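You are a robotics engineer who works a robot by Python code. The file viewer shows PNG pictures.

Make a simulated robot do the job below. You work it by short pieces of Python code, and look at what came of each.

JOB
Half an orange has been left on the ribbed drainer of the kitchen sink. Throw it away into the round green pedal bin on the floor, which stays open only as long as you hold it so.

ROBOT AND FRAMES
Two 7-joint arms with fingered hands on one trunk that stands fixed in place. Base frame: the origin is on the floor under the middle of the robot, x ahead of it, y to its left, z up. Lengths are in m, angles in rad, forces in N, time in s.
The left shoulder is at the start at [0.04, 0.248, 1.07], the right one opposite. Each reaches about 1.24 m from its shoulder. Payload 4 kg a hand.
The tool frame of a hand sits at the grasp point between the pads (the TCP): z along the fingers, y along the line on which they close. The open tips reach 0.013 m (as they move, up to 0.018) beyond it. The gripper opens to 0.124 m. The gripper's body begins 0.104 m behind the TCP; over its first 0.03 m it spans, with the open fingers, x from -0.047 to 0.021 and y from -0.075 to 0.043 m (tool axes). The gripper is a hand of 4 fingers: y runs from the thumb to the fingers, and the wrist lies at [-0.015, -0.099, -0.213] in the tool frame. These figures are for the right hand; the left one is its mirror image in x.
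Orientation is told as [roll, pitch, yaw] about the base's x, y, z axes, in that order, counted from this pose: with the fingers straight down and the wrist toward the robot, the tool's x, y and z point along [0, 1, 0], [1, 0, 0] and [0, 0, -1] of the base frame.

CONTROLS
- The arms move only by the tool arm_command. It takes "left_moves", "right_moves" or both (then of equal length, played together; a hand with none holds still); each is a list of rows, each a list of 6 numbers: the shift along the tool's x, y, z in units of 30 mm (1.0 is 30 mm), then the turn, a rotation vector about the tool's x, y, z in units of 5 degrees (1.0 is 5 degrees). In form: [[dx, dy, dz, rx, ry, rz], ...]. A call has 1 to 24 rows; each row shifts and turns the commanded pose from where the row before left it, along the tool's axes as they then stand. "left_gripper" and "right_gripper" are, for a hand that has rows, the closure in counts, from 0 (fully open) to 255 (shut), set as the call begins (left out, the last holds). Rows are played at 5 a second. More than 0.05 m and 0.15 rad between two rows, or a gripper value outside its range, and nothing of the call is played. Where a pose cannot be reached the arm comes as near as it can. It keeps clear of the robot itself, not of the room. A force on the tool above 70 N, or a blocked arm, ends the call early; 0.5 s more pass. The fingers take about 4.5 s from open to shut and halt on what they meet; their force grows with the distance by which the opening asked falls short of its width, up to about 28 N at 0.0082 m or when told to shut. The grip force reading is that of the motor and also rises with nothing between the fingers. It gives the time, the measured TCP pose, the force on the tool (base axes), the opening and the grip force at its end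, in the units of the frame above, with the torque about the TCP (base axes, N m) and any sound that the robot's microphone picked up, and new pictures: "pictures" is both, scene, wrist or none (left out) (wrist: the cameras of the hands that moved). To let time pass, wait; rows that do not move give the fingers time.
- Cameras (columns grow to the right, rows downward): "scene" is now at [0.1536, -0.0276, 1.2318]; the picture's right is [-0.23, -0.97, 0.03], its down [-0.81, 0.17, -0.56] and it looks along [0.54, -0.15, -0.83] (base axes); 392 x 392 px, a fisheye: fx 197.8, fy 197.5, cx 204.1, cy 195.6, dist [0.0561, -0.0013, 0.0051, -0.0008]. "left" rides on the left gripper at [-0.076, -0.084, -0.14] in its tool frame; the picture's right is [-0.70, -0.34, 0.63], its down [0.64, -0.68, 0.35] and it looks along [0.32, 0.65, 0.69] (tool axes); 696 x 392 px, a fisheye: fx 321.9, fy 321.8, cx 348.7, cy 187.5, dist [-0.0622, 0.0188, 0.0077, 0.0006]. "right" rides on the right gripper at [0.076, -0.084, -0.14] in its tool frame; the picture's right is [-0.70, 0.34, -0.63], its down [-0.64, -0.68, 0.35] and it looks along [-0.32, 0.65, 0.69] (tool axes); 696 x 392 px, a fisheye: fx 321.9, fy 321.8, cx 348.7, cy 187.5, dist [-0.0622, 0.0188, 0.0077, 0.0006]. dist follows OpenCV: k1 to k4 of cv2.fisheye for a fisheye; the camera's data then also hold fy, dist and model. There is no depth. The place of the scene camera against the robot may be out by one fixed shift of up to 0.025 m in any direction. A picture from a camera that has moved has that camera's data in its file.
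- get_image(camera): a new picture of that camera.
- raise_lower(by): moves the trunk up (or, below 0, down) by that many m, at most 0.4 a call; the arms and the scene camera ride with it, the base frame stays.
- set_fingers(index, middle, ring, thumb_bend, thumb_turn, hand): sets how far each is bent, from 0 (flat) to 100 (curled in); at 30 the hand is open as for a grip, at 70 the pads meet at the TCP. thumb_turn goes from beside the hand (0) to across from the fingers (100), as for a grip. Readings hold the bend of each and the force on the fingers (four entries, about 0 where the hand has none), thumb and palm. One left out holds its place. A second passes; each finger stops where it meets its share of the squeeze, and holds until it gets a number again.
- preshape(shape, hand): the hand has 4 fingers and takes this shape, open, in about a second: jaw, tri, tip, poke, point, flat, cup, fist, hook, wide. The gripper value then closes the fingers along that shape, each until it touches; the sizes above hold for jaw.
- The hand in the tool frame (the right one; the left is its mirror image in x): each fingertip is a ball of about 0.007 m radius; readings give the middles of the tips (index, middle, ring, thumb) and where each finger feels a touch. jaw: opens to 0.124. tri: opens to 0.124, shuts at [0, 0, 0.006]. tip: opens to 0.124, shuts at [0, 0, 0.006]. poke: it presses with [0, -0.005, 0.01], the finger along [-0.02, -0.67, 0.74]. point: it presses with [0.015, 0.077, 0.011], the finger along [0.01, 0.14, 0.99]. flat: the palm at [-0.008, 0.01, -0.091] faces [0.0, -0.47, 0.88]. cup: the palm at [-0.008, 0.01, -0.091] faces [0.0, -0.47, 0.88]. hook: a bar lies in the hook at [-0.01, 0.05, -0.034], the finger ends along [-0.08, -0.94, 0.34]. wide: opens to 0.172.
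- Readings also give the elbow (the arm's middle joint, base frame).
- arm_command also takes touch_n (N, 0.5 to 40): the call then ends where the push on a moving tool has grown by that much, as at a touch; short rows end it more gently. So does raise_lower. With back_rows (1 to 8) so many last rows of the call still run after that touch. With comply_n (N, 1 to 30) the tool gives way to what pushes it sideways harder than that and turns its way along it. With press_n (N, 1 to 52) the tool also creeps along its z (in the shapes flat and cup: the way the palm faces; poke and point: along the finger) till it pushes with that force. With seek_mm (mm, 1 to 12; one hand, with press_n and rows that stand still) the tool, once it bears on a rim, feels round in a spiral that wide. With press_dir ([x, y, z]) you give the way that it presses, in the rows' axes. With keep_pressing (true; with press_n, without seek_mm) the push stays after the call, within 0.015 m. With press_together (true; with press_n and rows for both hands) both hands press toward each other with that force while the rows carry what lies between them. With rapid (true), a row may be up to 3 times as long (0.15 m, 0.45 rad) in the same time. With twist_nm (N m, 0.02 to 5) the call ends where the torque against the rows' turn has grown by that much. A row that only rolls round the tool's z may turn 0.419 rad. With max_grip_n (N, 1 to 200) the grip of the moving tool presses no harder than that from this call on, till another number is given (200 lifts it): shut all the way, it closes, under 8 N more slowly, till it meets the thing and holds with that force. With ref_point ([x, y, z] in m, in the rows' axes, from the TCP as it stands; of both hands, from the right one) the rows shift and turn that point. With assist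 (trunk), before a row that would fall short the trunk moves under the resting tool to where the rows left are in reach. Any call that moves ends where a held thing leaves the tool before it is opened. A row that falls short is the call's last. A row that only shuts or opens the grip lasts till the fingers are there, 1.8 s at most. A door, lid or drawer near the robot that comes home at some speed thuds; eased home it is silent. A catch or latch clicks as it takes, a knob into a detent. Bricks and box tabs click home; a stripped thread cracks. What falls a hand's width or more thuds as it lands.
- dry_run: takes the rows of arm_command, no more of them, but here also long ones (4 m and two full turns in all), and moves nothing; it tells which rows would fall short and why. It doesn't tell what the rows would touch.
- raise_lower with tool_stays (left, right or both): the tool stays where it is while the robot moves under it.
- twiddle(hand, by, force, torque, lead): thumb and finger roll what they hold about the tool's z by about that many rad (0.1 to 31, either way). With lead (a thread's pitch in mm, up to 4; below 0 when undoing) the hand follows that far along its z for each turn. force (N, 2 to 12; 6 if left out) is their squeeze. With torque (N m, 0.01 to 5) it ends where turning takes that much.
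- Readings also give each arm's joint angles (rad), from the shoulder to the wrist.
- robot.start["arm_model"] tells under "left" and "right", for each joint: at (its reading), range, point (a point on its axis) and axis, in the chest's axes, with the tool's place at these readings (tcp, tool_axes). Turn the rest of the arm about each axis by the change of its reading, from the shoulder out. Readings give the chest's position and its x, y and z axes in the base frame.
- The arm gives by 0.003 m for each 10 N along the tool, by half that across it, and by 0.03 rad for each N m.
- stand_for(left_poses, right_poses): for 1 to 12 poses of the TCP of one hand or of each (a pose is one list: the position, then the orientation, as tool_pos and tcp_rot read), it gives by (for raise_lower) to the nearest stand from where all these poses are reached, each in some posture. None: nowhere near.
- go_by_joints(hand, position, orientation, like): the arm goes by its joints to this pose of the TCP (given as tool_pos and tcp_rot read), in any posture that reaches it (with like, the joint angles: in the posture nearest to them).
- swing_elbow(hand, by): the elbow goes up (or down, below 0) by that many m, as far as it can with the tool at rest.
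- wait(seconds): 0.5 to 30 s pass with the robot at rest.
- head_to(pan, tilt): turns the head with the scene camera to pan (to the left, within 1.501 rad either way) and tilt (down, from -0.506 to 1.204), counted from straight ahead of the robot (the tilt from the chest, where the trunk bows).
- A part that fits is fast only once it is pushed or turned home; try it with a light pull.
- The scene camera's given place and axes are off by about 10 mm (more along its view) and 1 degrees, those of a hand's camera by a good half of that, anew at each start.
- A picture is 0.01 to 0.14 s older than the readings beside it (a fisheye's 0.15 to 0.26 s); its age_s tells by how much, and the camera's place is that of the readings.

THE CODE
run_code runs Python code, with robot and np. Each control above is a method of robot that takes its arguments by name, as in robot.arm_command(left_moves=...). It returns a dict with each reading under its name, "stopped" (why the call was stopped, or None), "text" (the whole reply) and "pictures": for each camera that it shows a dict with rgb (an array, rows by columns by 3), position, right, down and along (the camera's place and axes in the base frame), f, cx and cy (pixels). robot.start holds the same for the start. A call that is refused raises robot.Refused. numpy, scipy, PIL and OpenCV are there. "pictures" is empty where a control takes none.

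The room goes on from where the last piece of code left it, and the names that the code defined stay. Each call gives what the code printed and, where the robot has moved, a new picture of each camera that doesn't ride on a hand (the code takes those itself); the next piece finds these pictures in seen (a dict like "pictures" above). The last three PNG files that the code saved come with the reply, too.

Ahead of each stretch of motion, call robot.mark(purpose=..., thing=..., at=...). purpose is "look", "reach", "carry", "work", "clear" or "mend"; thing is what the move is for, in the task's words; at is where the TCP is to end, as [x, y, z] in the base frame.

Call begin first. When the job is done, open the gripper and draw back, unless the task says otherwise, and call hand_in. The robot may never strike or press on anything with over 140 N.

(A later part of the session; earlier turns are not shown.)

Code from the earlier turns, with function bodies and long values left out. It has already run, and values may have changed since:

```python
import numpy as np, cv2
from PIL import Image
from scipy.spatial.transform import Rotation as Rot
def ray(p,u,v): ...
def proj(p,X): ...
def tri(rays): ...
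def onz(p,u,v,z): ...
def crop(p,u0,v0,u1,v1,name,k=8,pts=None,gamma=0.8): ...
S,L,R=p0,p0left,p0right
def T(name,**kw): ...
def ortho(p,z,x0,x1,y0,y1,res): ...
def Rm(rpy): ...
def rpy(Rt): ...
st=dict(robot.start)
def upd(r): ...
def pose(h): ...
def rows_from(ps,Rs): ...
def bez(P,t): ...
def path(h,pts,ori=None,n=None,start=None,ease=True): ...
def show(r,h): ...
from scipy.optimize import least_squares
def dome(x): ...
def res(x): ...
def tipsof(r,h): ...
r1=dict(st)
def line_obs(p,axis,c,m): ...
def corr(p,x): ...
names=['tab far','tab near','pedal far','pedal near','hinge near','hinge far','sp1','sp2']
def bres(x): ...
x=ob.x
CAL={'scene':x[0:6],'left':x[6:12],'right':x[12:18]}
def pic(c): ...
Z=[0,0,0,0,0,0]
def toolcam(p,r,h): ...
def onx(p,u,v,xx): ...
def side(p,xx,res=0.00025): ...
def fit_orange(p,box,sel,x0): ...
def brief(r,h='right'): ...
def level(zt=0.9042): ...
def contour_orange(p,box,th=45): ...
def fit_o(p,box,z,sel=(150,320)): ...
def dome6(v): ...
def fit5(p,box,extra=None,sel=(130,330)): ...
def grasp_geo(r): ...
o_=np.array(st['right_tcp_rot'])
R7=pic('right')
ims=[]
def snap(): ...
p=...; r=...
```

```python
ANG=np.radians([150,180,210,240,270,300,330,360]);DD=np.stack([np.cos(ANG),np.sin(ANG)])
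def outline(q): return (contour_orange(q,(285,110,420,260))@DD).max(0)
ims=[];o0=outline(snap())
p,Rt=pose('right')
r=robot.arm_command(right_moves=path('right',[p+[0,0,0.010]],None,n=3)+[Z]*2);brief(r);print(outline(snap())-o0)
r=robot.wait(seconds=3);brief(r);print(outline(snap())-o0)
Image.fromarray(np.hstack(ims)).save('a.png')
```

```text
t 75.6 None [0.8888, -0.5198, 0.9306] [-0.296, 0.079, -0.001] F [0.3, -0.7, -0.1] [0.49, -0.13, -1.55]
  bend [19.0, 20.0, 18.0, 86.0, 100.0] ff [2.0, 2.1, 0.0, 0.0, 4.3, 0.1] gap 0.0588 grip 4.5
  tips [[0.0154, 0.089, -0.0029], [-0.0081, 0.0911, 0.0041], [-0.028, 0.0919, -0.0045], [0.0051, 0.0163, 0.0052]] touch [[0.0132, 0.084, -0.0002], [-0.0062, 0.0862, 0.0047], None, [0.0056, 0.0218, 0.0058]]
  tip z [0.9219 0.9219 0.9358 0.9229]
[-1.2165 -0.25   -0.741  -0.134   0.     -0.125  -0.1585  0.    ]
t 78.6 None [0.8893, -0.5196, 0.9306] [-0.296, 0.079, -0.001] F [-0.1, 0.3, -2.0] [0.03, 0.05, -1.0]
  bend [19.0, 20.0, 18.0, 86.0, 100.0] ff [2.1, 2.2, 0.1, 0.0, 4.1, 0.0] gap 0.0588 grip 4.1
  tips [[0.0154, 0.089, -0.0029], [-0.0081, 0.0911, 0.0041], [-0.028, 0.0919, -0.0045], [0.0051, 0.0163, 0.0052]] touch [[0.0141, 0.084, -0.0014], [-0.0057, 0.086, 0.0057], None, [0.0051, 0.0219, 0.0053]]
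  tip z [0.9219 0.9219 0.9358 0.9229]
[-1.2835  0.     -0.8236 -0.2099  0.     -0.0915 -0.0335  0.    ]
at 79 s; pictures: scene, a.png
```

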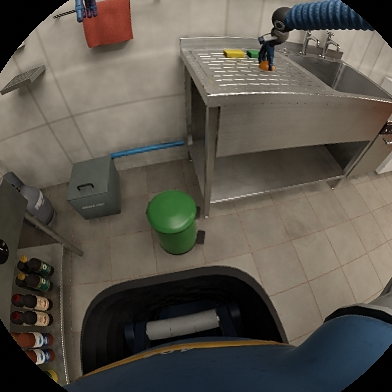

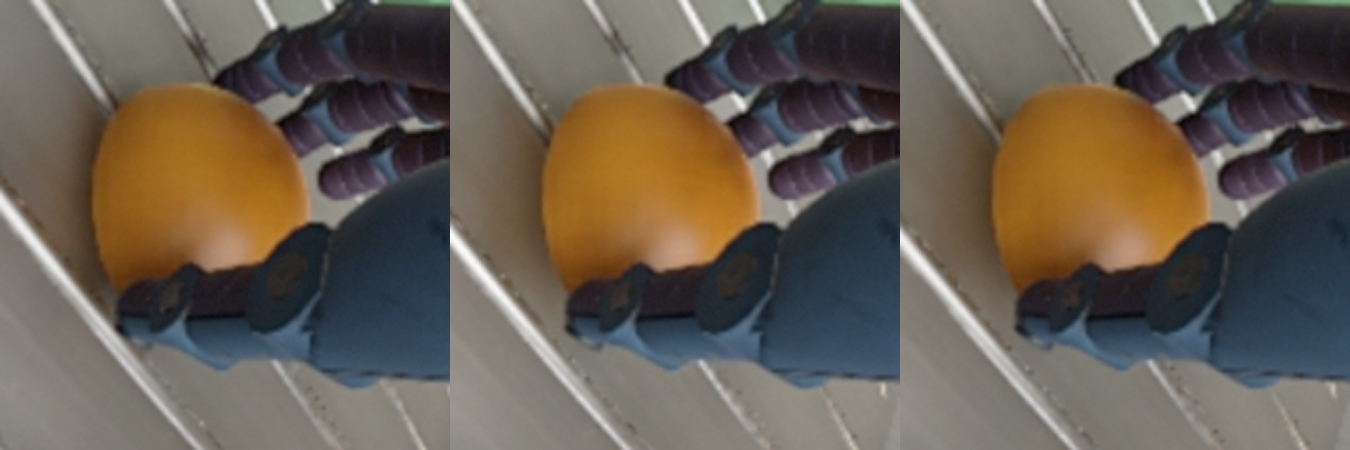

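```python
AM=robot.start['arm_model']
def fk(h,q,cp=None,cR=None):
    m=AM[h];cp=np.array(st['chest position']) if cp is None else cp;cR=np.array(st['chest axes']).T if cR is None else cR
    Rr=np.eye(3);t=np.zeros(3);P=[]
    for i in range(7):
        pt=np.array(m['point'][i]);P.append(Rr@pt+t)
        Ri=Rot.from_rotvec(np.array(m['axis'][i])*(q[i]-m['at'][i])).as_matrix()
        t=t+Rr@(pt-Ri@pt);Rr=Rr@Ri
    P.append(Rr@np.array(m['tcp'])+t)
    return np.array(P)@cR.T+cp,cR@Rr@np.array(m['tool_axes']).T
P,Rr=fk('right',st['right_joint angles']);print(P,rpy(Rr),st['right_elbow'])
def ik(h,p,o_,q0,cp=None,cR=None,w=0.01):
    rg=np.array(AM[h]['range']);Rt=Rm(o_)
    def f(q):
        P,Rr=fk(h,q,cp,cR);return np.r_[P[-1]-p,0.3*Rot.from_matrix(Rr@Rt.T).as_rotvec(),w*(q-q0)]
    o=least_squares(f,np.clip(q0,rg[:,0]+.06,rg[:,1]-.06),bounds=(rg[:,0]+.05,rg[:,1]-.05),max_nfev=60);return o.x,np.linalg.norm(o.fun[:6])
for j,nm in enumerate(names[:6]):print(nm,x[26+3*j:29+3*j])
for lp in ([0.61,-0.16,0.02,0,-0.5,0],[0.61,-0.16,0.02,0.4,-0.3,0],[0.61,-0.16,0.02,0,-0.4,0.5],[0.61,-0.16,0.02,0.3,-0.4,-0.3]):
    print(lp,robot.stand_for(left_poses=[lp]*3,right_poses=[[0.62,-0.03,0.42,-0.1,0.08,0.3],[0.8,-0.35,0.97,-0.2,0.08,0],[0.6,-0.08,0.95,-0.1,0.08,0.3]])['text'])
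Sc=pic('scene');Lc=pic('left')
Image.fromarray(Sc['rgb']).resize((1176,1176),Image.LANCZOS).save('a.png')
```

```text
[[ 0.0422 -0.1621  1.0705]
 [ 0.0422 -0.2474  1.0705]
 [ 0.1285 -0.355   1.1434]
 [ 0.3599 -0.5919  1.2989]
 [ 0.5127 -0.5706  1.265 ]
 [ 0.802  -0.4684  1.1537]
 [ 0.8319 -0.4814  1.1094]
 [ 0.8854 -0.5168  0.9387]] [-0.2976  0.0735 -0.0022] [0.3596, -0.5912, 1.2987]
tab far [ 0.649  -0.1596  0.3546]
tab near [ 0.5862 -0.1392  0.3552]
pedal far [ 0.6493 -0.1928  0.0405]
pedal near [ 0.5692 -0.1623  0.0274]
hinge near [0.6719 0.1153 0.3556]
hinge far [0.7371 0.0928 0.357 ]
[0.61, -0.16, 0.02, 0, -0.5, 0] by: -0.2
[0.61, -0.16, 0.02, 0.4, -0.3, 0] by: -0.2
[0.61, -0.16, 0.02, 0, -0.4, 0.5] by: -0.2
[0.61, -0.16, 0.02, 0.3, -0.4, -0.3] by: -0.2
at 79 s; pictures: scene, a.png
```

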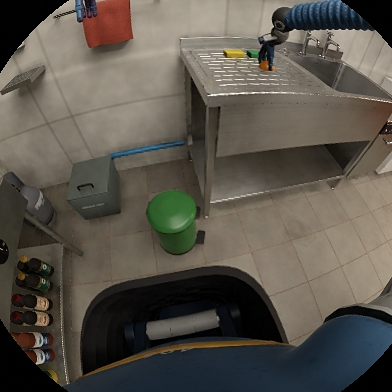

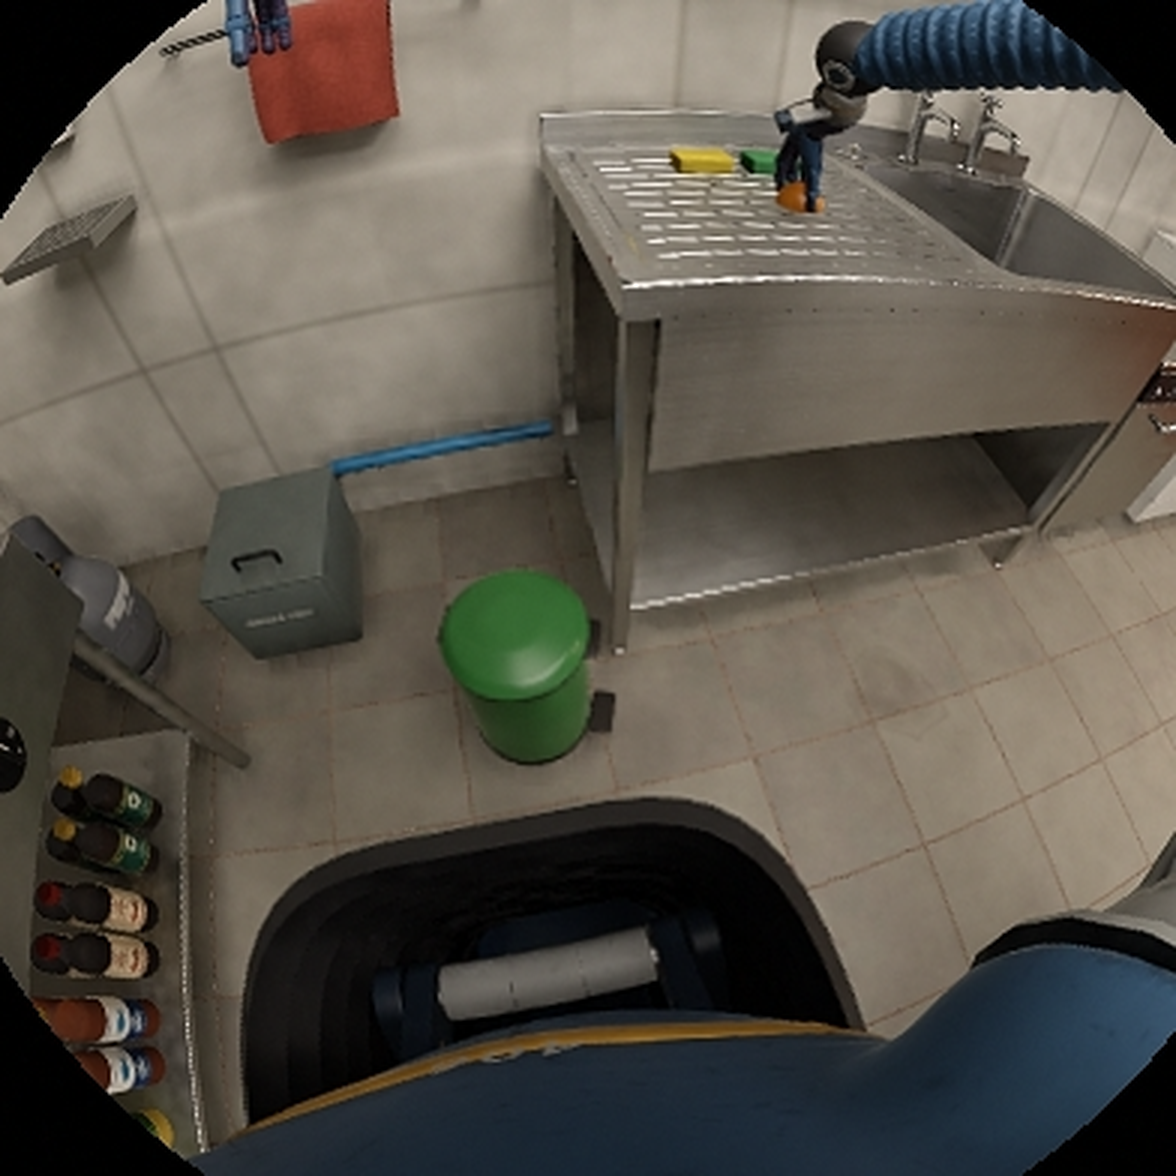

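```python
BC=np.array([0.664,-0.013]);BN=np.array([-0.325,-0.946]);BT=np.array([0.946,-0.325])
def dbin(X):
    X=np.atleast_2d(X);dr=np.linalg.norm(X[:,:2]-BC,axis=1)-0.123;dz=X[:,2]-0.39
    return np.where((dr<0)&(dz<0),np.maximum(dr,dz),np.hypot(np.maximum(dr,0),np.maximum(dz,0)))
def armclear(P):
    pts=np.concatenate([np.linspace(P[i],P[i+1],8) for i in range(2,6)]);return dbin(pts).min()
rng=np.random.default_rng(0)
for cx,pit in((0.0,0.15),(0.1,0.45)):
  cp=np.array([cx,0,0.873]);cR=Rot.from_euler('y',pit).as_matrix()
  for o_ in ([0,-0.4,0],[0.3,-0.3,-0.3],[0.2,-0.5,-0.3]):
    sols=[]
    for k in range(14):
        rg=np.array(AM['left']['range']);q,e=ik('left',np.array([0.61,-0.16,0.03]),o_,rng.uniform(rg[:,0],rg[:,1])*0.7,cp,cR,w=0.001)
        if e<0.002: P,_=fk('left',q,cp,cR);sols.append((armclear(P),P[3],q))
    sols.sort(key=lambda s:s[0]);print(cx,o_)
    for s_ in sols[::3]+sols[-1:]:print('   %.3f'%s_[0],np.round(s_[1],2),np.round(s_[2],2))
```

```text
0.0 [0, -0.4, 0]
   0.101 [0.05 0.06 0.38] [ 0.1  -0.35 -0.32  1.13 -1.45 -0.45  1.27]
   0.101 [0.05 0.06 0.38] [ 0.1  -0.35 -0.32  1.13 -1.45 -0.45  1.27]
   0.101 [0.05 0.06 0.38] [ 0.1  -0.35 -0.32  1.13  1.69  0.45 -1.87]
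   0.101 [0.05 0.06 0.38] [ 0.1  -0.35 -0.32  1.13  1.69  0.45 -1.87]
0.0 [0.3, -0.3, -0.3]
   0.104 [0.08 0.1  0.37] [ 0.17 -0.27 -0.5   1.12 -1.19 -0.59  0.86]
   0.104 [0.36 0.23 0.46] [ 0.85  0.04 -1.84  1.12 -0.31 -1.17  1.61]
   0.104 [0.2  0.21 0.38] [ 0.44 -0.01 -1.11  1.12  2.35  0.93 -1.96]
   0.104 [0.11 0.14 0.36] [ 0.23 -0.18 -0.67  1.12  2.07  0.7  -2.2 ]
   0.104 [0.06 0.06 0.38] [ 0.13 -0.35 -0.35  1.12  1.86  0.5  -2.35]
0.0 [0.2, -0.5, -0.3]
   0.106 [0.22 0.25 0.38] [ 0.5   0.07 -1.3   1.12 -0.95 -0.91  1.57]
   0.106 [0.04 0.07 0.38] [ 0.08 -0.32 -0.32  1.12 -1.77 -0.31  1.35]
   0.106 [0.14 0.21 0.36] [ 0.31 -0.02 -0.94  1.12 -1.2  -0.72  1.42]
   0.106 [0.06 0.12 0.36] [ 0.14 -0.21 -0.52  1.12 -1.54 -0.44  1.32]
   0.106 [0.04 0.06 0.38] [ 0.08 -0.35 -0.28  1.12  1.3   0.28 -1.76]
0.1 [0, -0.4, 0]
   0.075 [0.49 0.24 0.48] [ 1.23  0.03 -2.13  1.32 -0.24 -1.43  2.18]
   0.101 [0.18 0.23 0.34] [ 0.49  0.02 -0.99  1.32 -1.04 -0.94  1.49]
   0.101 [0.37 0.28 0.4 ] [ 0.94  0.13 -1.67  1.32 -0.59 -1.3   1.87]
   0.101 [0.14 0.2  0.34] [ 0.41 -0.04 -0.85  1.32  2.01  0.84 -1.72]
   0.101 [0.05 0.06 0.38] [ 0.19 -0.35 -0.36  1.32  1.63  0.44 -1.88]
   0.101 [0.05 0.06 0.38] [ 0.19 -0.35 -0.36  1.32  1.63  0.44 -1.88]
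0.1 [0.3, -0.3, -0.3]
   0.104 [0.31 0.27 0.37] [ 0.77  0.1  -1.4   1.31  2.45  1.17 -1.83]
   0.104 [0.06 0.06 0.38] [ 0.22 -0.35 -0.39  1.31 -1.34 -0.49  0.77]
   0.104 [0.09 0.13 0.35] [ 0.31 -0.19 -0.62  1.31 -1.19 -0.68  0.87]
   0.104 [0.06 0.06 0.38] [ 0.22 -0.35 -0.39  1.31 -1.34 -0.49  0.77]
   0.104 [0.06 0.06 0.38] [ 0.22 -0.35 -0.39  1.31  1.8   0.49 -2.37]
   0.104 [0.06 0.06 0.38] [ 0.22 -0.35 -0.39  1.31  1.8   0.49 -2.37]
0.1 [0.2, -0.5, -0.3]
   0.106 [0.04 0.09 0.37] [ 0.2  -0.29 -0.41  1.3  -1.75 -0.34  1.32]
   0.106 [0.14 0.22 0.34] [ 0.41 -0.   -0.88  1.3  -1.3  -0.72  1.35]
   0.106 [0.13 0.21 0.34] [ 0.4  -0.02 -0.85  1.3  -1.32 -0.7   1.34]
   0.106 [0.14 0.22 0.34] [ 0.42 -0.   -0.88  1.3   1.84  0.73 -1.79]
   0.106 [0.04 0.06 0.38] [ 0.17 -0.35 -0.32  1.3   1.23  0.27 -1.76]
at 79 s; pictures: none, as the robot has not moved
```

```python
print('leg foot',onz(Sc,82,254,0))
for z in (0.15,0.2,0.25):print('shelf',z,onz(Sc,63,244,z),onz(Sc,66,380,z))
for z in (0.5,0.6,0.7,0.8,0.9):print('top',z,onz(Sc,25,213,z),onz(Sc,28,201,z),onz(Sc,10,325,z),onz(Sc,3,177,z),onz(Sc,8,250,z))
print('sink corner',tri([ray(Sc,207,95),ray(corr(R,CAL['right']),155,21),ray(corr(L,CAL['left']),682,155)]))
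crop(Sc,0,160,110,392,'a.png',4)
```

```text
leg foot [0.6609 0.663  0.    ]
shelf 0.15 [0.6842 0.7218 0.15  ] [-0.1066  0.7262  0.15  ]
shelf 0.2 [0.6591 0.6855 0.2   ] [-0.0942  0.6898  0.2   ]
shelf 0.25 [0.6341 0.6493 0.25  ] [-0.0818  0.6534  0.25  ]
top 0.5 [0.715 0.744 0.5  ] [0.7898 0.7459 0.5   ] [0.1774 0.7425 0.5   ] [1.0486 1.0678 0.5   ] [0.5202 0.8104 0.5   ]
top 0.6 [0.6356 0.6325 0.6   ] [0.6998 0.6341 0.6   ] [0.1742 0.6312 0.6   ] [0.922  0.9104 0.6   ] [0.4684 0.6895 0.6   ]
top 0.7 [0.5563 0.5209 0.7   ] [0.6099 0.5223 0.7   ] [0.1711 0.5199 0.7   ] [0.7953 0.753  0.7   ] [0.4167 0.5685 0.7   ]
top 0.8 [0.4769 0.4094 0.8   ] [0.5199 0.4105 0.8   ] [0.1679 0.4085 0.8   ] [0.6687 0.5955 0.8   ] [0.3649 0.4476 0.8   ]
top 0.9 [0.3975 0.2979 0.9   ] [0.4299 0.2986 0.9   ] [0.1647 0.2972 0.9   ] [0.542  0.4381 0.9   ] [0.3131 0.3266 0.9   ]
sink corner (array([ 0.7371, -0.2044,  0.8975]), [0.003806621846889518, 0.0009798778570415977, 0.0034563558473711905])
at 79 s; pictures: a.png
```

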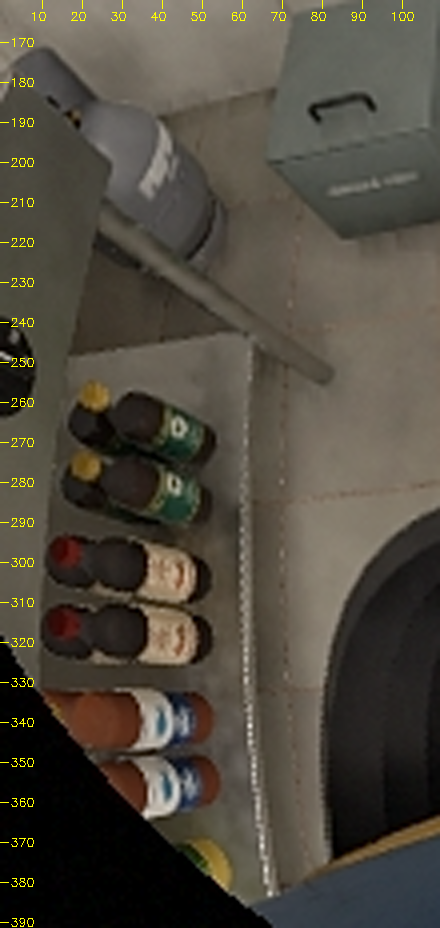

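```python
def follow(h,q,rows,cp=None,cR=None,Wt=np.ones(7)):
    q=np.array(q,float);P,Rt=fk(h,q,cp,cR);p=P[-1];out=[];rg=np.array(AM[h]['range'])
    for row in rows:
        p=p+Rt@np.array(row[:3])*0.03;Rt=Rt@Rot.from_rotvec(np.radians(5)*np.array(row[3:])).as_matrix()
        for it in range(4):
            def e(q):
                P,Rr=fk(h,q,cp,cR);return np.r_[p-P[-1],Rot.from_matrix(Rt@Rr.T).as_rotvec()]
            e0=e(q);J=np.array([(e0-e(q+d))/1e-5 for d in np.eye(7)*1e-5]).T
            q=np.clip(q+Wt*(np.linalg.pinv(J*Wt)@e0),rg[:,0],rg[:,1])
        out.append((q.copy(),fk(h,q,cp,cR)[0]))
    return out
s0=(np.array(robot.start['right_tool_pos']),Rm([0,0,0]))
o_=follow('right',robot.start['right_joint angles'],path('right',[[0.95,-0.478,1.09],[0.992,-0.474,0.985]],[0,0,0],n=16,start=s0))
print(o_[-1][0],o_[-1][1][3],'actual',r1['right_joint angles'],r1['right_elbow'])
rowsL=path('left',[[0.72,-0.05,0.8],[0.6,-0.2,0.6]],[0,-0.4,-0.2],n=24)
for q,P in follow('left',st['left_joint angles'],rowsL)[::3]:print(np.round(q,2),P[3],P[-1])
print(robot.dry_run(left_moves=rowsL)['text'])
```

```text
[-0.8588  2.4904  0.6988  1.0955  2.035  -0.7436  0.2697] [ 0.4184 -0.5436  1.2767] actual [-0.85, 2.477, 0.712, 1.11, 2.018, -0.75, 0.278] [0.4133, -0.55, 1.2794]
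[ 1.65  0.44 -0.8   1.67  0.92 -1.96  0.84] [0.5235 0.4488 1.0642] [0.783  0.1156 1.1771]
[ 1.54  0.46 -0.84  1.81  0.85 -1.89  0.91] [0.5181 0.4527 1.0105] [0.7681 0.0808 1.1003]
[ 1.43  0.46 -0.91  1.93  0.74 -1.82  0.99] [0.5089 0.4514 0.9566] [0.7498 0.0416 1.0174]
[ 1.33  0.44 -1.    2.01  0.6  -1.74  1.06] [0.4972 0.4438 0.9068] [0.729  0.001  0.9358]
[ 1.24  0.42 -1.11  2.05  0.43 -1.67  1.13] [0.4836 0.4297 0.86  ] [ 0.7053 -0.0413  0.8558]
[ 1.15  0.38 -1.22  2.05  0.25 -1.61  1.2 ] [0.4681 0.4087 0.8157] [ 0.6783 -0.0854  0.7779]
[ 1.07  0.33 -1.34  2.02  0.06 -1.56  1.27] [0.4503 0.3807 0.7739] [ 0.6475 -0.1315  0.7027]
[ 1.    0.26 -1.46  1.95 -0.12 -1.51  1.35] [0.4297 0.3457 0.7351] [ 0.612  -0.18    0.6311]
every row is in reach
left fingertips at the last pose, as now bent (base frame): [[0.661, -0.22, 0.625], [0.665, -0.203, 0.625], [0.667, -0.187, 0.63], [0.537, -0.187, 0.575]]
at 79 s; pictures: scene
```

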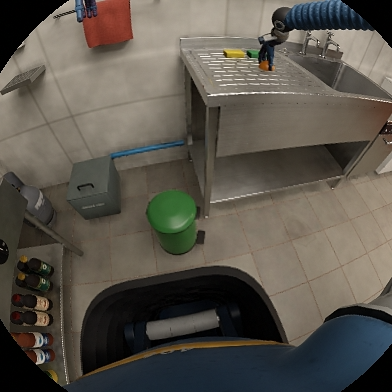

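```python
PP=np.r_[BC+0.160*BN,0.035];TIP=np.array([0,-0.005,0.01])
box=np.array([[a,b,c] for a in np.linspace(-0.024,0.047,4) for b in np.linspace(-0.055,0.047,5) for c in np.linspace(-0.145,-0.014,5)])
for o_ in ([0.15,-0.55,0],[0.3,-0.55,0],[0.25,-0.55,0.2],[0.3,-0.55,-0.2]):
    t=PP-Rm(o_)@TIP;print(o_,t,'box clearance',dbin(t+box@Rm(o_).T).min()+0.005,'wrist',t+Rm(o_)@np.array([0.015,-0.099,-0.213]),'finger',Rm(o_)@np.array([0.02,-0.67,0.74]))
OL=[0.22,-0.55,0.1]
rowsL=path('left',[[0.72,0.02,0.8],[0.57,-0.21,0.62]],OL,n=24)
rowsR=path('right',[[0.885,-0.515,0.975],[0.78,-0.34,0.97]],None,n=24)
print(robot.dry_run(left_moves=rowsL,right_moves=rowsR)['text'])
fl=follow('left',st['left_joint angles'],rowsL);fr=follow('right',st['right_joint angles'],rowsR)
for (q,P),(q2,P2) in list(zip(fl,fr))[2::3]:print(np.round(q,2),np.round(P[3],2),np.round(P[5],2),np.round(P[-1],2),'|',np.round(q2,2),np.round(P2[3],2))
```

```text
[0.15, -0.55, 0] [ 0.6111 -0.1659  0.046 ] box clearance -0.006957566739250441 wrist [ 0.4154 -0.1829  0.1758] finger [-0.1903  0.1304 -0.9714]
[0.3, -0.55, 0] [ 0.6113 -0.1673  0.0458] box clearance -0.0013026168992306868 wrist [ 0.4182 -0.2159  0.1713] finger [-0.2048  0.2378 -0.9479]
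[0.25, -0.55, 0.2] [ 0.6117 -0.1669  0.0459] box clearance -0.0052943377987499695 wrist [ 0.4289 -0.2429  0.1732] finger [-0.2353  0.1589 -0.9572]
[0.3, -0.55, -0.2] [ 0.6107 -0.1671  0.0458] box clearance 0.002938108152882114 wrist [ 0.4118 -0.1764  0.1713] finger [-0.1534  0.2737 -0.9479]
every row is in reach
left fingertips at the last pose, as now bent (base frame): [[0.632, -0.209, 0.652], [0.628, -0.193, 0.655], [0.623, -0.178, 0.663], [0.511, -0.215, 0.585]]
right fingertips at the last pose, as now bent (base frame): [[0.867, -0.325, 0.96], [0.869, -0.349, 0.96], [0.872, -0.366, 0.975], [0.794, -0.337, 0.961]]
[ 1.58  0.47 -0.84  1.78  0.85 -1.93  0.9 ] [0.52 0.46 1.03] [0.66 0.11 1.33] [0.77 0.1  1.12] | [-0.7   2.38  0.58  1.48  1.56 -0.84  0.56] [ 0.35 -0.59  1.31]
[ 1.48  0.48 -0.93  1.92  0.72 -1.89  1.01] [0.51 0.46 0.98] [0.63 0.07 1.24] [0.75 0.07 1.04] | [-0.66  2.39  0.58  1.54  1.55 -0.86  0.61] [ 0.35 -0.59  1.32]
[ 1.39  0.47 -1.05  2.02  0.54 -1.88  1.12] [0.5  0.45 0.93] [0.59 0.03 1.14] [0.73 0.04 0.95] | [-0.63  2.4   0.57  1.6   1.53 -0.88  0.67] [ 0.34 -0.59  1.33]
[ 1.32  0.42 -1.19  2.07  0.35 -1.89  1.23] [0.5  0.43 0.89] [ 0.55 -0.02  1.05] [ 0.7  -0.    0.87] | [-0.6   2.41  0.57  1.66  1.51 -0.9   0.73] [ 0.34 -0.58  1.34]
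[ 1.25  0.35 -1.34  2.06  0.15 -1.92  1.33] [0.49 0.39 0.85] [ 0.51 -0.08  0.96] [ 0.67 -0.05  0.8 ] | [-0.58  2.42  0.57  1.71  1.49 -0.92  0.8 ] [ 0.33 -0.57  1.35]
[ 1.2   0.24 -1.49  2.   -0.02 -1.97  1.42] [0.49 0.34 0.82] [ 0.46 -0.14  0.88] [ 0.64 -0.1   0.73] | [-0.57  2.44  0.58  1.76  1.48 -0.93  0.86] [ 0.33 -0.57  1.36]
[ 1.14  0.11 -1.61  1.89 -0.17 -2.01  1.5 ] [0.48 0.27 0.78] [ 0.41 -0.21  0.8 ] [ 0.6  -0.17  0.66] | [-0.55  2.46  0.58  1.81  1.47 -0.95  0.92] [ 0.33 -0.56  1.37]
[ 1.06  0.01 -1.66  1.79 -0.29 -2.01  1.51] [0.45 0.22 0.75] [ 0.38 -0.26  0.75] [ 0.57 -0.22  0.62] | [-0.55  2.47  0.59  1.84  1.46 -0.96  0.96] [ 0.33 -0.55  1.38]
at 79 s; pictures: scene
```

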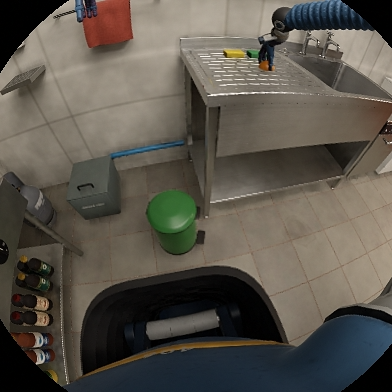

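```python
OL=[0.3,-0.55,-0.2]
def follow2(h,q,ps,cp,cR):
    out=[]
    for p,o_ in ps:
        q,e=ik(h,np.array(p),o_,np.array(q),cp,cR,w=0.01);out.append((q,e,fk(h,q,cp,cR)[0]))
    return out
qR=fr[-1][0]
for cx,pit in ((0.006,0.15),(0.1,0.45)):
    q=qR
    for f in np.linspace(0,1,6):
        cp=np.array([0.006+(cx-0.006)*f,0,1.073-0.2*f]);cR=Rot.from_euler('y',0.15+(pit-0.15)*f).as_matrix()
        q,e=ik('right',np.array([0.78,-0.34,0.97]),[-0.296,0.079,0],q,cp,cR)
    print('lowered',np.round(q,2),e,fk('right',q,cp,cR)[0][3])
    ps=[(bez([[0.78,-0.34,0.97],[0.6,-0.03,1.0],[0.61,-0.06,0.9],[0.61,-0.06,0.42]],t),[-0.296+0.4*t,0.079,0.3*t]) for t in np.linspace(0,1,16)]
    for q,e,P in follow2('right',q,ps,cp,cR)[::3]:print(np.round(q,2),round(e,4),np.round(P[3],2),np.round(P[5],2),np.round(P[-1],2))
```

```text
lowered [-0.41  2.49  0.7   1.66  1.73 -1.15  0.66] 6.188307622191134e-05 [ 0.2877 -0.5422  1.2199]
[-0.41  2.49  0.7   1.66  1.73 -1.15  0.65] 0.0 [ 0.29 -0.54  1.22] [ 0.7  -0.29  1.19] [ 0.78 -0.34  0.97]
[-0.41  2.52  0.9   1.86  1.74 -1.22  0.91] 0.0001 [ 0.29 -0.53  1.23] [ 0.61 -0.17  1.19] [ 0.69 -0.19  0.97]
[-0.53  2.52  1.08  1.99  1.68 -1.24  1.1 ] 0.0001 [ 0.33 -0.52  1.2 ] [ 0.56 -0.1   1.15] [ 0.64 -0.11  0.93]
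[-0.65  2.52  1.09  2.12  1.53 -1.12  1.28] 0.0001 [ 0.37 -0.52  1.17] [ 0.54 -0.09  1.05] [ 0.62 -0.07  0.83]
[-0.88  2.51  0.99  2.21  1.17 -0.97  1.49] 0.0001 [ 0.43 -0.52  1.08] [ 0.54 -0.1   0.88] [ 0.61 -0.06  0.66]
[-1.1   2.52  0.7   2.15  0.59 -0.64  1.82] 0.0561 [ 0.46 -0.53  0.98] [ 0.54 -0.17  0.67] [ 0.6  -0.1   0.45]
lowered [ 0.    2.36  0.74  1.87  1.68 -1.26  0.74] 4.208550453158775e-05 [ 0.3218 -0.5926  1.1989]
[ 0.    2.36  0.74  1.87  1.68 -1.26  0.74] 0.0 [ 0.32 -0.59  1.2 ] [ 0.7  -0.29  1.19] [ 0.78 -0.34  0.97]
[ 0.05  2.47  0.87  2.04  1.8  -1.24  0.98] 0.0 [ 0.32 -0.55  1.24] [ 0.61 -0.17  1.19] [ 0.69 -0.19  0.97]
[-0.02  2.52  0.98  2.17  1.79 -1.17  1.18] 0.0001 [ 0.35 -0.52  1.24] [ 0.56 -0.1   1.15] [ 0.64 -0.11  0.93]
[-0.18  2.52  1.03  2.3   1.6  -1.08  1.4 ] 0.0001 [ 0.41 -0.52  1.21] [ 0.54 -0.09  1.05] [ 0.62 -0.07  0.83]
[-0.49  2.52  0.96  2.4   1.14 -1.01  1.67] 0.0002 [ 0.5  -0.52  1.11] [ 0.54 -0.1   0.88] [ 0.61 -0.06  0.66]
[-1.    2.52  0.87  2.29  0.53 -0.97  1.84] 0.0001 [ 0.57 -0.53  0.89] [ 0.54 -0.12  0.64] [ 0.61 -0.06  0.42]
at 79 s; pictures: none, as the robot has not moved
```

```python
OC=np.array([0.0065,0.054,0.012])   # orange base centre in the right tool frame
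def tcp_for(c,o_): return np.array(c)-Rm(o_)@OC
for cx,pit in ((0.006,0.15),(0.1,0.45)):
  cp=np.array([cx,0,0.873]);cR=Rot.from_euler('y',pit).as_matrix()
  for o_ in ([0.1,0.08,0.3],[0.0,0.08,0.9],[-0.2,0.0,1.3],[0.3,0.08,0.6],[0.1,-0.2,1.2],[-0.3,0.08,0.9]):
    q,e=ik('right',tcp_for([0.655,-0.04,0.40],o_),o_,np.array([-0.9,2.3,0.8,2.2,0.6,-0.8,1.5]),cp,cR)
    P=fk('right',q,cp,cR)[0];print(cx,o_,np.round(q,2),round(e,4),np.round(P[3],2),np.round(P[5],2))
```

```text
0.006 [0.1, 0.08, 0.3] [-1.1   2.52  0.69  2.16  0.57 -0.64  1.83] 0.0568 [ 0.46 -0.53  0.98] [ 0.53 -0.18  0.66]
0.006 [0.0, 0.08, 0.9] [-1.1   2.52  0.68  2.06  0.76 -0.36  1.07] 0.0392 [ 0.46 -0.53  0.98] [ 0.58 -0.19  0.66]
0.006 [-0.2, 0.0, 1.3] [-1.1   2.52  0.64  2.04  0.51 -0.21  0.86] 0.0335 [ 0.46 -0.53  0.98] [ 0.58 -0.21  0.64]
0.006 [0.3, 0.08, 0.6] [-1.1   2.52  0.63  2.04  0.62 -0.25  1.62] 0.0323 [ 0.46 -0.53  0.98] [ 0.58 -0.21  0.64]
0.006 [0.1, -0.2, 1.2] [-1.1   2.52  0.55  1.94  0.99  0.15  0.6 ] 0.0366 [ 0.46 -0.53  0.98] [ 0.61 -0.26  0.62]
0.006 [-0.3, 0.08, 0.9] [-1.1   2.52  0.7   2.16  0.48 -0.62  1.17] 0.0581 [ 0.46 -0.53  0.98] [ 0.53 -0.17  0.67]
0.1 [0.1, 0.08, 0.3] [-1.06  2.48  0.93  2.29  0.53 -1.    1.78] 0.0003 [ 0.56 -0.54  0.87] [ 0.54 -0.12  0.63]
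0.1 [0.0, 0.08, 0.9] [-0.87  2.52  0.73  2.21  0.59 -0.56  1.24] 0.0003 [ 0.56 -0.53  0.94] [ 0.59 -0.16  0.64]
0.1 [-0.2, 0.0, 1.3] [-0.84  2.52  0.66  2.2   0.33 -0.4   1.03] 0.0003 [ 0.56 -0.53  0.95] [ 0.59 -0.18  0.62]
0.1 [0.3, 0.08, 0.6] [-0.99  2.38  0.84  2.2   0.64 -0.51  1.47] 0.0002 [ 0.53 -0.58  0.89] [ 0.59 -0.19  0.62]
0.1 [0.1, -0.2, 1.2] [-0.96  2.37  0.73  2.1   0.28 -0.07  1.17] 0.0004 [ 0.52 -0.59  0.9 ] [ 0.63 -0.24  0.59]
0.1 [-0.3, 0.08, 0.9] [-1.02  2.52  0.88  2.29  0.45 -0.97  1.14] 0.0003 [ 0.57 -0.53  0.88] [ 0.54 -0.12  0.63]
at 79 s; pictures: none, as the robot has not moved
```

```python
robot.mark(purpose='reach',thing='pedal of the green pedal bin',at=[0.57,-0.21,0.62])
r=robot.preshape(shape='poke',hand='left');upd(r)
rowsL=path('left',[[0.72,0.02,0.8],[0.57,-0.21,0.62]],[0.15,-0.2,-0.2],n=24)
rowsR=path('right',[[0.885,-0.515,0.975],[0.78,-0.36,0.97]],[-0.296,0.079,0.25],n=24)
d=robot.dry_run(left_moves=rowsL,right_moves=rowsR);print(d['text'])
if d['text'].startswith('every row'):
    r=robot.arm_command(left_moves=rowsL,right_moves=rowsR);show(r,'both')
ims=[];print(outline(snap())-o0)
L1=pic('left');Image.fromarray(L1['rgb']).resize((1392,784),Image.LANCZOS).save('a.png')
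Image.fromarray(ims[0]).save('b.png')
```

```text
every row is in reach
left fingertips at the last pose, as now bent (base frame): [[0.575, -0.208, 0.615], [0.552, -0.203, 0.67], [0.55, -0.189, 0.681], [0.567, -0.226, 0.665]]
right fingertips at the last pose, as now bent (base frame): [[0.861, -0.324, 0.96], [0.869, -0.346, 0.96], [0.875, -0.362, 0.975], [0.793, -0.353, 0.962]]
t 86.2 stopped None
  left tool_pos [0.5704, -0.2087, 0.6227]
  left tcp_rot [0.152, -0.202, -0.2]
  left ft_force [-0.5, 0.1, -0.5]
  left torque [0.0, -0.03, 0.0]
  left finger_gap 0.0002
  left grip_force 0.0
  left bend [71.0, 93.0, 95.0, 40.0, 100.0]
  left finger forces [0.0, 0.0, 0.0, 0.1, 0.0, 0.1]
  left fingertips [[0.0006, -0.0006, 0.0051], [0.0094, -0.0084, -0.057], [0.0246, -0.0103, -0.0672], [-0.0065, 0.0051, -0.0464]]
  left joint angles [1.192, 0.133, -1.621, 1.906, 0.175, -1.73, 1.436]
  left elbow [0.489, 0.2821, 0.8068]
  right tool_pos [0.7794, -0.3604, 0.9693]
  right tcp_rot [-0.295, 0.081, 0.252]
  right ft_force [0.9, 0.3, -1.3]
  right torque [-0.02, 0.06, 0.0]
  right finger_gap 0.0588
  right grip_force 4.7
  right bend [19.0, 20.0, 18.0, 86.0, 100.0]
  right finger forces [2.2, 2.2, 0.0, 0.0, 4.2, 0.0]
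  right fingertips [[0.0154, 0.089, -0.0029], [-0.0081, 0.0911, 0.0041], [-0.028, 0.0919, -0.0045], [0.0051, 0.0163, 0.0052]]
  right joint angles [-0.581, 2.342, 0.668, 1.857, 1.447, -0.897, 0.656]
  right elbow [0.3143, -0.6043, 1.3336]
  left joints allow a turn about the tool's z of [4.538, -1.222]
  right joints allow a turn about the tool's z of [1.92, -2.618]
  trunk travel left (down, up) [-0.232, 0.245]
  chest position [0.006, -0.0044, 1.0721]
  chest axes [[0.9886, 0.0004, -0.1505], [0.0001, 1.0, 0.0032], [0.1505, -0.0031, 0.9886]]
  head pan, tilt [-0.23, 0.833]
[-1.9061 -2.5    -1.3481 -0.25   -0.5    -0.0915 -0.5    -0.75  ]
at 86 s; pictures: scene, a.png, b.png
```

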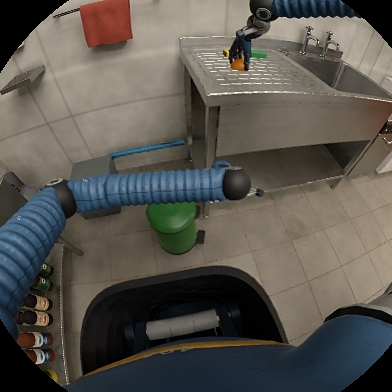

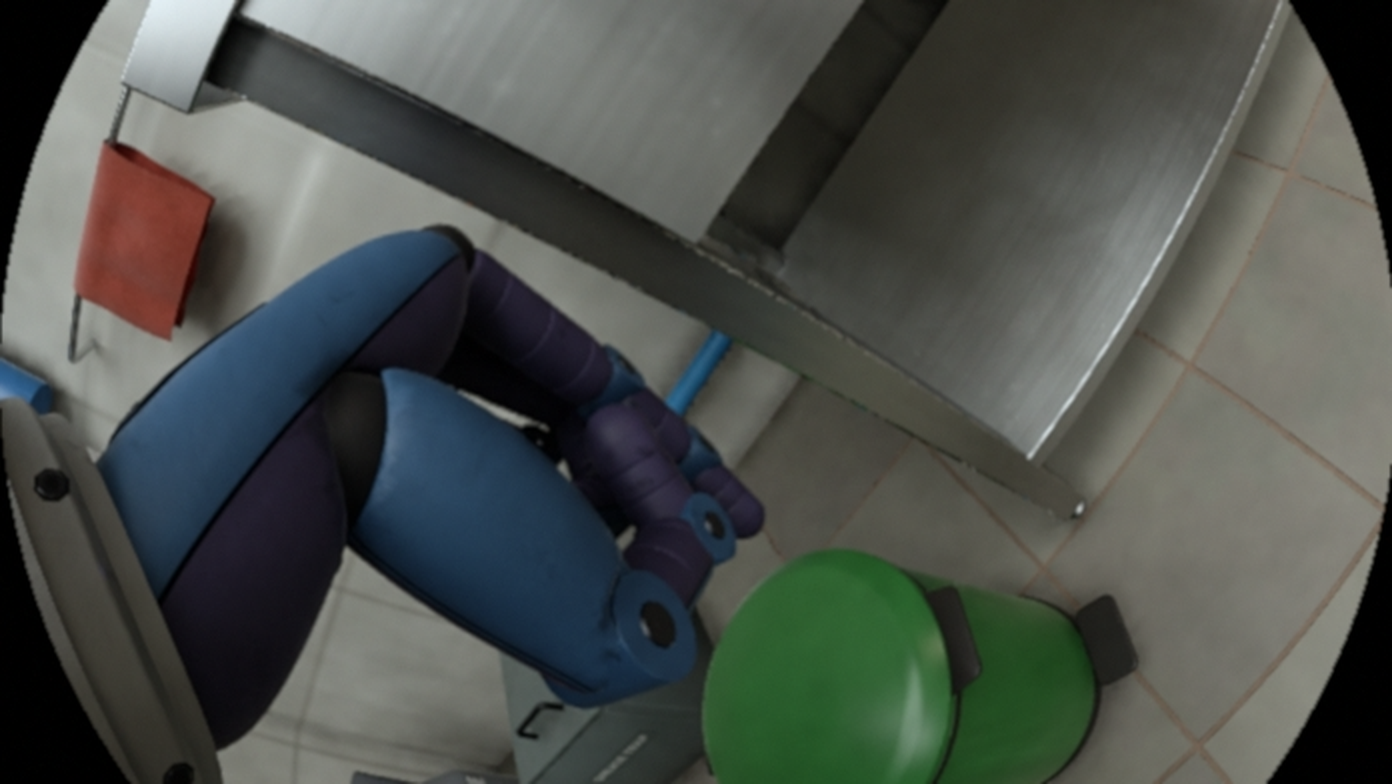

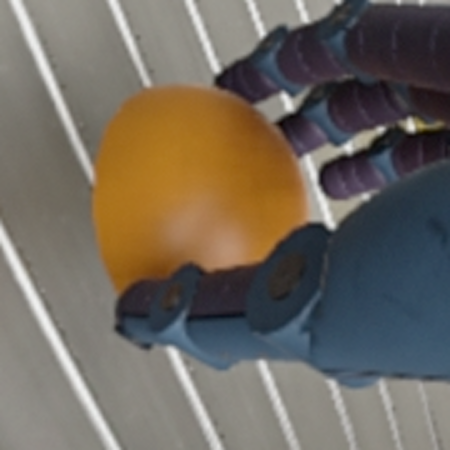

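```python
robot.mark(purpose='reach',thing='pedal of the green pedal bin',at=[0.57,-0.21,0.41])
r=robot.raise_lower(by=-0.21,tool_stays='right');show(r,'both')
ims=[];print(outline(snap())-o0)
L2=pic('left');Image.fromarray(L2['rgb']).resize((1392,784),Image.LANCZOS).save('a.png')
Image.fromarray(ims[0]).save('b.png')
```

```text
t 90.0 stopped None
  left tool_pos [0.5691, -0.2076, 0.4131]
  left tcp_rot [0.149, -0.202, -0.199]
  left ft_force [-0.3, -0.8, -0.4]
  left torque [0.01, -0.02, -0.01]
  left finger_gap 0.0002
  left grip_force 0.0
  left bend [71.0, 93.0, 95.0, 40.0, 100.0]
  left finger forces [0.0, 0.0, 0.1, 0.0, 0.0, 0.1]
  left fingertips [[0.0006, -0.0006, 0.0051], [0.0094, -0.0084, -0.057], [0.0246, -0.0103, -0.0672], [-0.0065, 0.0051, -0.0464]]
  left joint angles [0.859, -0.045, -1.093, 2.037, -0.447, -1.777, 0.702]
  left elbow [0.3079, 0.191, 0.346]
  right tool_pos [0.779, -0.3594, 0.9712]
  right tcp_rot [-0.298, 0.082, 0.25]
  right ft_force [0.1, -0.7, -1.7]
  right torque [-0.05, 0.04, -0.01]
  right finger_gap 0.0588
  right grip_force 4.7
  right bend [19.0, 20.0, 18.0, 86.0, 100.0]
  right finger forces [2.1, 2.3, 0.0, 0.0, 4.1, 0.0]
  right fingertips [[0.0154, 0.089, -0.0029], [-0.0081, 0.0911, 0.0041], [-0.028, 0.0919, -0.0045], [0.0051, 0.0163, 0.0052]]
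  right joint angles [-0.021, 2.29, 0.895, 1.772, 1.724, -1.258, 0.412]
  right elbow [0.3017, -0.6201, 1.132]
  trunk travel left (down, up) [-0.022, 0.455]
  chest position [0.0732, -0.0028, 0.8398]
  chest axes [[0.8796, 0.0016, -0.4757], [0.0001, 1.0, 0.0036], [0.4757, -0.0032, 0.8796]]
  head pan, tilt [-0.23, 0.833]
[-1.7811 -2.5    -1.5401 -0.25   -0.5    -0.0825 -0.2835 -0.75  ]
at 90 s; pictures: scene, a.png, b.png
```

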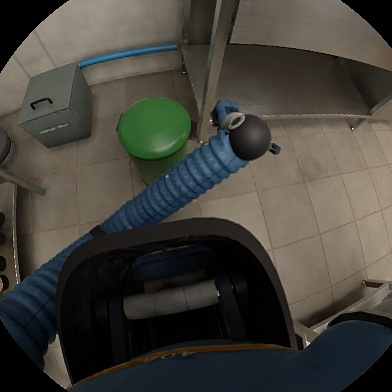

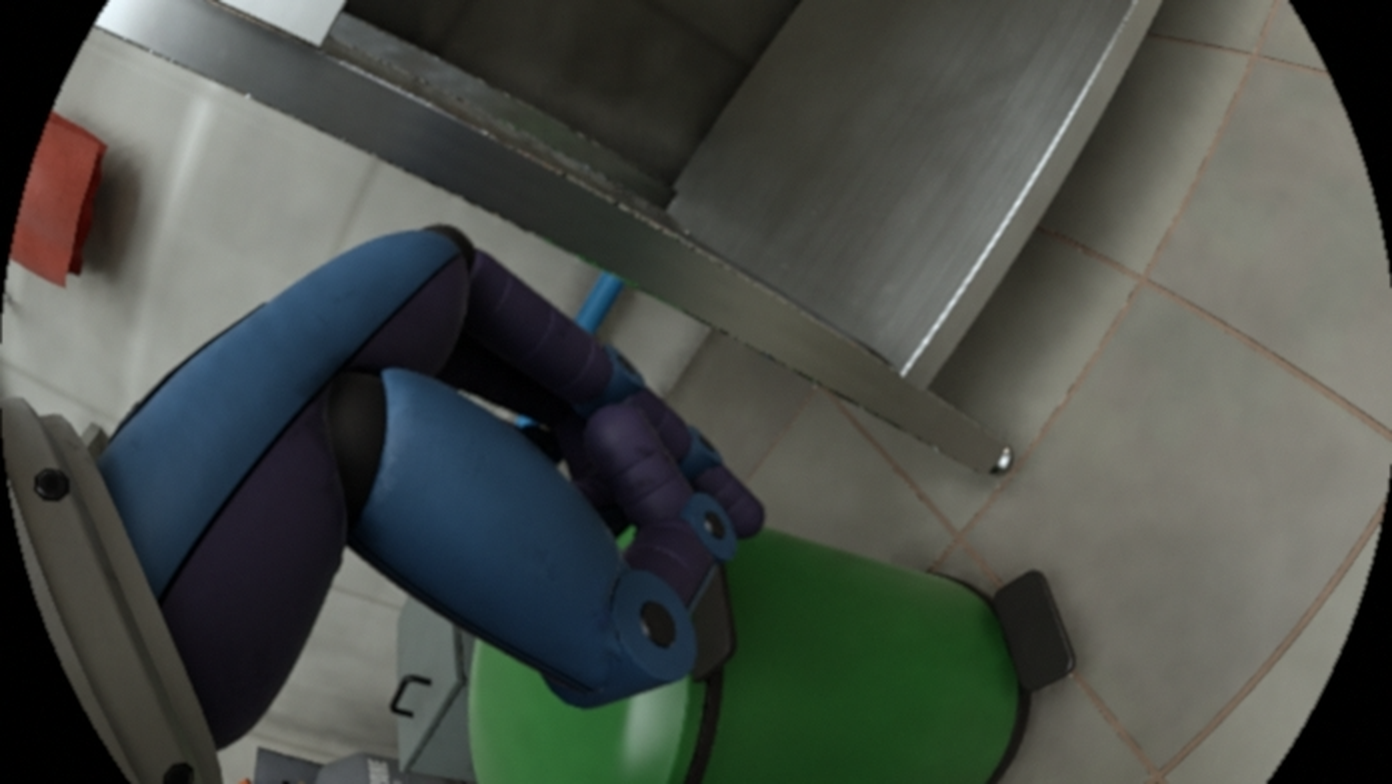

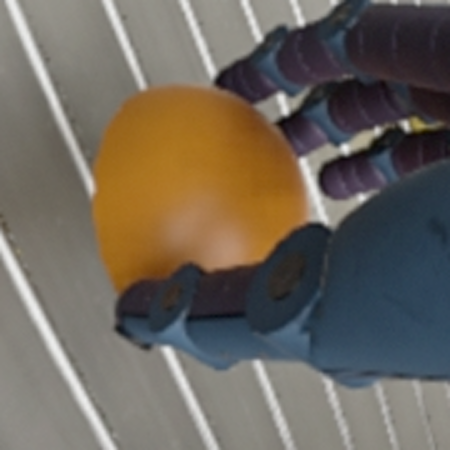

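```python
Rc=corr(R,CAL['right']);S0=corr(S,CAL['scene'])
pf=tri([ray(S0,204.6,230.5),ray(Rc,105,214.5),ray(L1,555,296),ray(L2,520,283.5)]);pn=tri([ray(S0,203,243.8),ray(Rc,87,225.8),ray(L1,570,333.5),ray(L2,539,335)])
print(pf,pn)
crop(L2,450,260,570,380,'a.png',7,pts=[PP,pf[0],pn[0]]+[np.r_[BC+0.118*np.array([np.cos(a),np.sin(a)]),0.005] for a in np.linspace(0,6.28,40)])
fm=(pf[0]+pn[0])/2
PP=np.r_[fm[:2]-0.014*BN-0.008*BT,fm[2]];print(PP)
OL=[0.3,-0.5,-0.2]
tp=PP-Rm(OL)@TIP
rowsL=path('left',[[0.575,-0.21,0.2],tp+[0,0,0.05]],OL,n=14)
for q,P in follow('left',st['left_joint angles'],rowsL)[1::3]:print(np.round(q,2),np.round(P[3],2),np.round(P[5],2),np.round(P[-1],2),round(armclear(P),3))
print(robot.dry_run(left_moves=rowsL)['text'])
OR=[0.0,0.08,0.9];td=tcp_for([0.655,-0.04,0.40],OR);print(td)
rowsR=path('right',[[0.6,-0.1,1.0],[td[0],td[1],0.92],td],OR,n=24)
print(robot.dry_run(right_moves=rowsR)['text'])
for q,P in follow('right',st['right_joint angles'],rowsR)[2::3]:print(np.round(q,2),np.round(P[3],2),np.round(P[5],2),np.round(P[-1],2))
```

```text
(array([ 0.6497, -0.1931,  0.0369]), [0.003149033353729134, 0.000688911820993675, 0.0015929095825215338, 0.0015212673991296462]) (array([ 0.5652, -0.1623,  0.0299]), [0.0040050311648092965, 0.00342884984922722, 0.004013123800806609, 0.0032304412052892024])
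[ 0.6045 -0.1618  0.0334]
[ 0.84 -0.02 -1.12  2.01 -0.48 -1.72  0.74] [0.3  0.21 0.34] [ 0.42 -0.2   0.57] [ 0.57 -0.21  0.39] 0.181
[ 0.8   0.04 -1.19  1.9  -0.59 -1.57  0.87] [0.28 0.24 0.33] [ 0.41 -0.2   0.48] [ 0.57 -0.2   0.31] 0.167
[ 0.77  0.08 -1.24  1.77 -0.7  -1.45  1.01] [0.26 0.26 0.33] [ 0.41 -0.2   0.39] [ 0.58 -0.2   0.23] 0.156
[ 0.76  0.1  -1.28  1.61 -0.82 -1.34  1.17] [0.25 0.27 0.33] [ 0.4  -0.19  0.3 ] [ 0.59 -0.18  0.15] 0.148
[ 0.76  0.11 -1.3   1.49 -0.91 -1.28  1.3 ] [0.25 0.27 0.33] [ 0.41 -0.17  0.24] [ 0.6  -0.16  0.1 ] 0.135
every row is in reach
left fingertips at the last pose, as now bent (base frame): [[0.607, -0.164, 0.088], [0.569, -0.166, 0.139], [0.563, -0.153, 0.15], [0.585, -0.182, 0.132]]
[ 0.6272 -0.0855  0.4163]
every row is in reach
right fingertips at the last pose, as now bent (base frame): [[0.671, -0.008, 0.41], [0.69, -0.021, 0.403], [0.707, -0.032, 0.411], [0.634, -0.071, 0.408]]
[ 0.01  2.31  0.94  1.86  1.78 -1.26  0.47] [ 0.3  -0.61  1.14] [ 0.64 -0.28  1.2 ] [ 0.73 -0.29  0.98]
[ 0.02  2.37  1.    1.98  1.85 -1.23  0.58] [ 0.3  -0.59  1.17] [ 0.59 -0.2   1.19] [ 0.68 -0.21  0.97]
[-0.02  2.43  1.03  2.11  1.84 -1.12  0.71] [ 0.32 -0.56  1.18] [ 0.55 -0.14  1.14] [ 0.63 -0.13  0.92]
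[-0.12  2.45  0.99  2.23  1.69 -0.96  0.83] [ 0.36 -0.55  1.16] [ 0.55 -0.13  1.04] [ 0.62 -0.1   0.82]
[-0.26  2.47  0.92  2.3   1.46 -0.82  0.93] [ 0.41 -0.55  1.12] [ 0.56 -0.13  0.93] [ 0.62 -0.09  0.71]
[-0.44  2.48  0.85  2.31  1.19 -0.71  1.02] [ 0.46 -0.54  1.06] [ 0.57 -0.14  0.83] [ 0.62 -0.08  0.6 ]
[-0.65  2.48  0.82  2.26  0.94 -0.63  1.06] [ 0.5  -0.54  0.98] [ 0.58 -0.15  0.72] [ 0.62 -0.08  0.5 ]
[-0.79  2.49  0.81  2.2   0.8  -0.57  1.05] [ 0.52 -0.54  0.92] [ 0.59 -0.16  0.64] [ 0.63 -0.08  0.42]
at 90 s; pictures: scene, a.png
```

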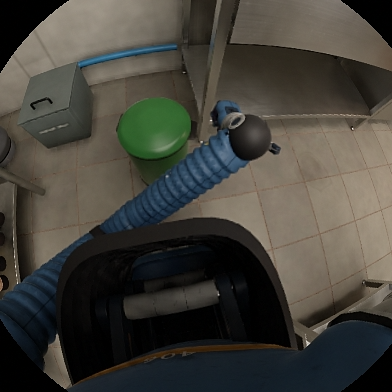

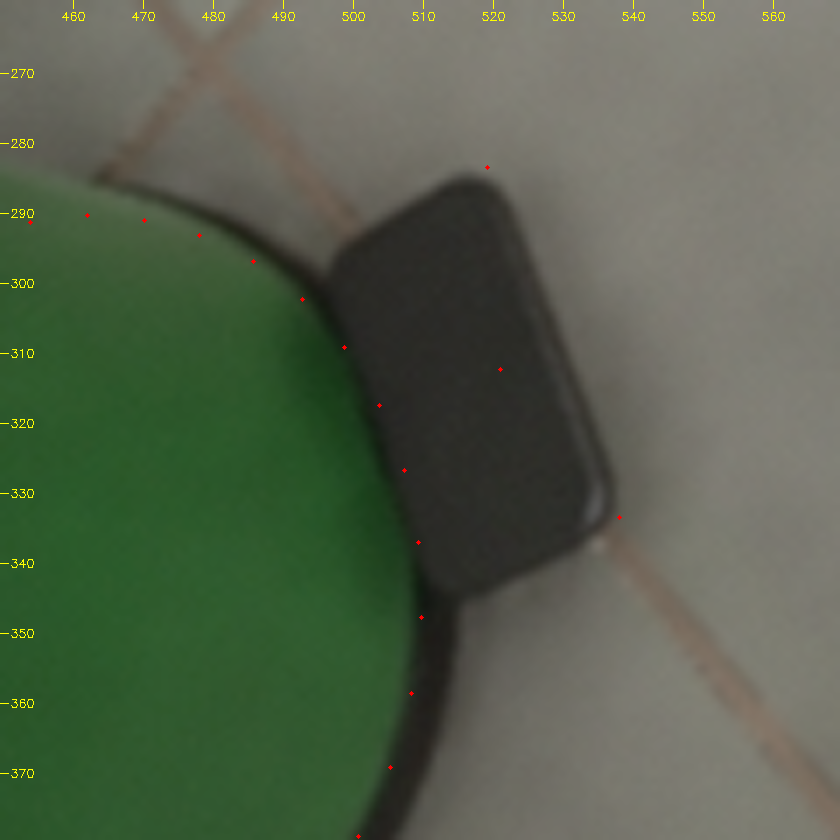

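```python
robot.mark(purpose='reach',thing='pedal of the green pedal bin',at=[float(v) for v in tp+[0,0,0.035]])
r=robot.arm_command(left_moves=path('left',[[0.575,-0.21,0.2],tp+[0,0,0.035]],OL,n=14));show(r,'left');print(r['right_finger forces'])
L3=pic('left');crop(L3,270,160,500,392,'a.png',4,pts=[PP,pf[0],pn[0],tipsof(r,'left')[0]])
```

```text
t 93.7 stopped None
  left tool_pos [0.6042, -0.1666, 0.077]
  left tcp_rot [0.303, -0.503, -0.202]
  left ft_force [0.5, -0.7, -0.1]
  left torque [0.01, 0.03, -0.01]
  left finger_gap 0.0002
  left grip_force 0.0
  left bend [71.0, 93.0, 95.0, 40.0, 100.0]
  left finger forces [0.0, 0.0, 0.0, 0.0, 0.1, 0.0]
  left fingertips [[0.0006, -0.0006, 0.0051], [0.0094, -0.0084, -0.057], [0.0246, -0.0103, -0.0672], [-0.0065, 0.0051, -0.0464]]
  left joint angles [0.841, 0.119, -1.417, 1.435, -0.846, -1.339, 1.395]
  left elbow [0.2881, 0.2738, 0.3393]
  left joints allow a turn about the tool's z of [3.84, 0.0]
  trunk travel left (down, up) [-0.022, 0.455]
  chest position [0.0731, -0.0025, 0.8402]
  chest axes [[0.8799, 0.0015, -0.4751], [0.0, 1.0, 0.0032], [0.4751, -0.0028, 0.8799]]
  head pan, tilt [-0.23, 0.833]
[2.2, 2.3, 0.1, 0.0, 4.2, 0.1]
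at 94 s; pictures: scene, a.png
```

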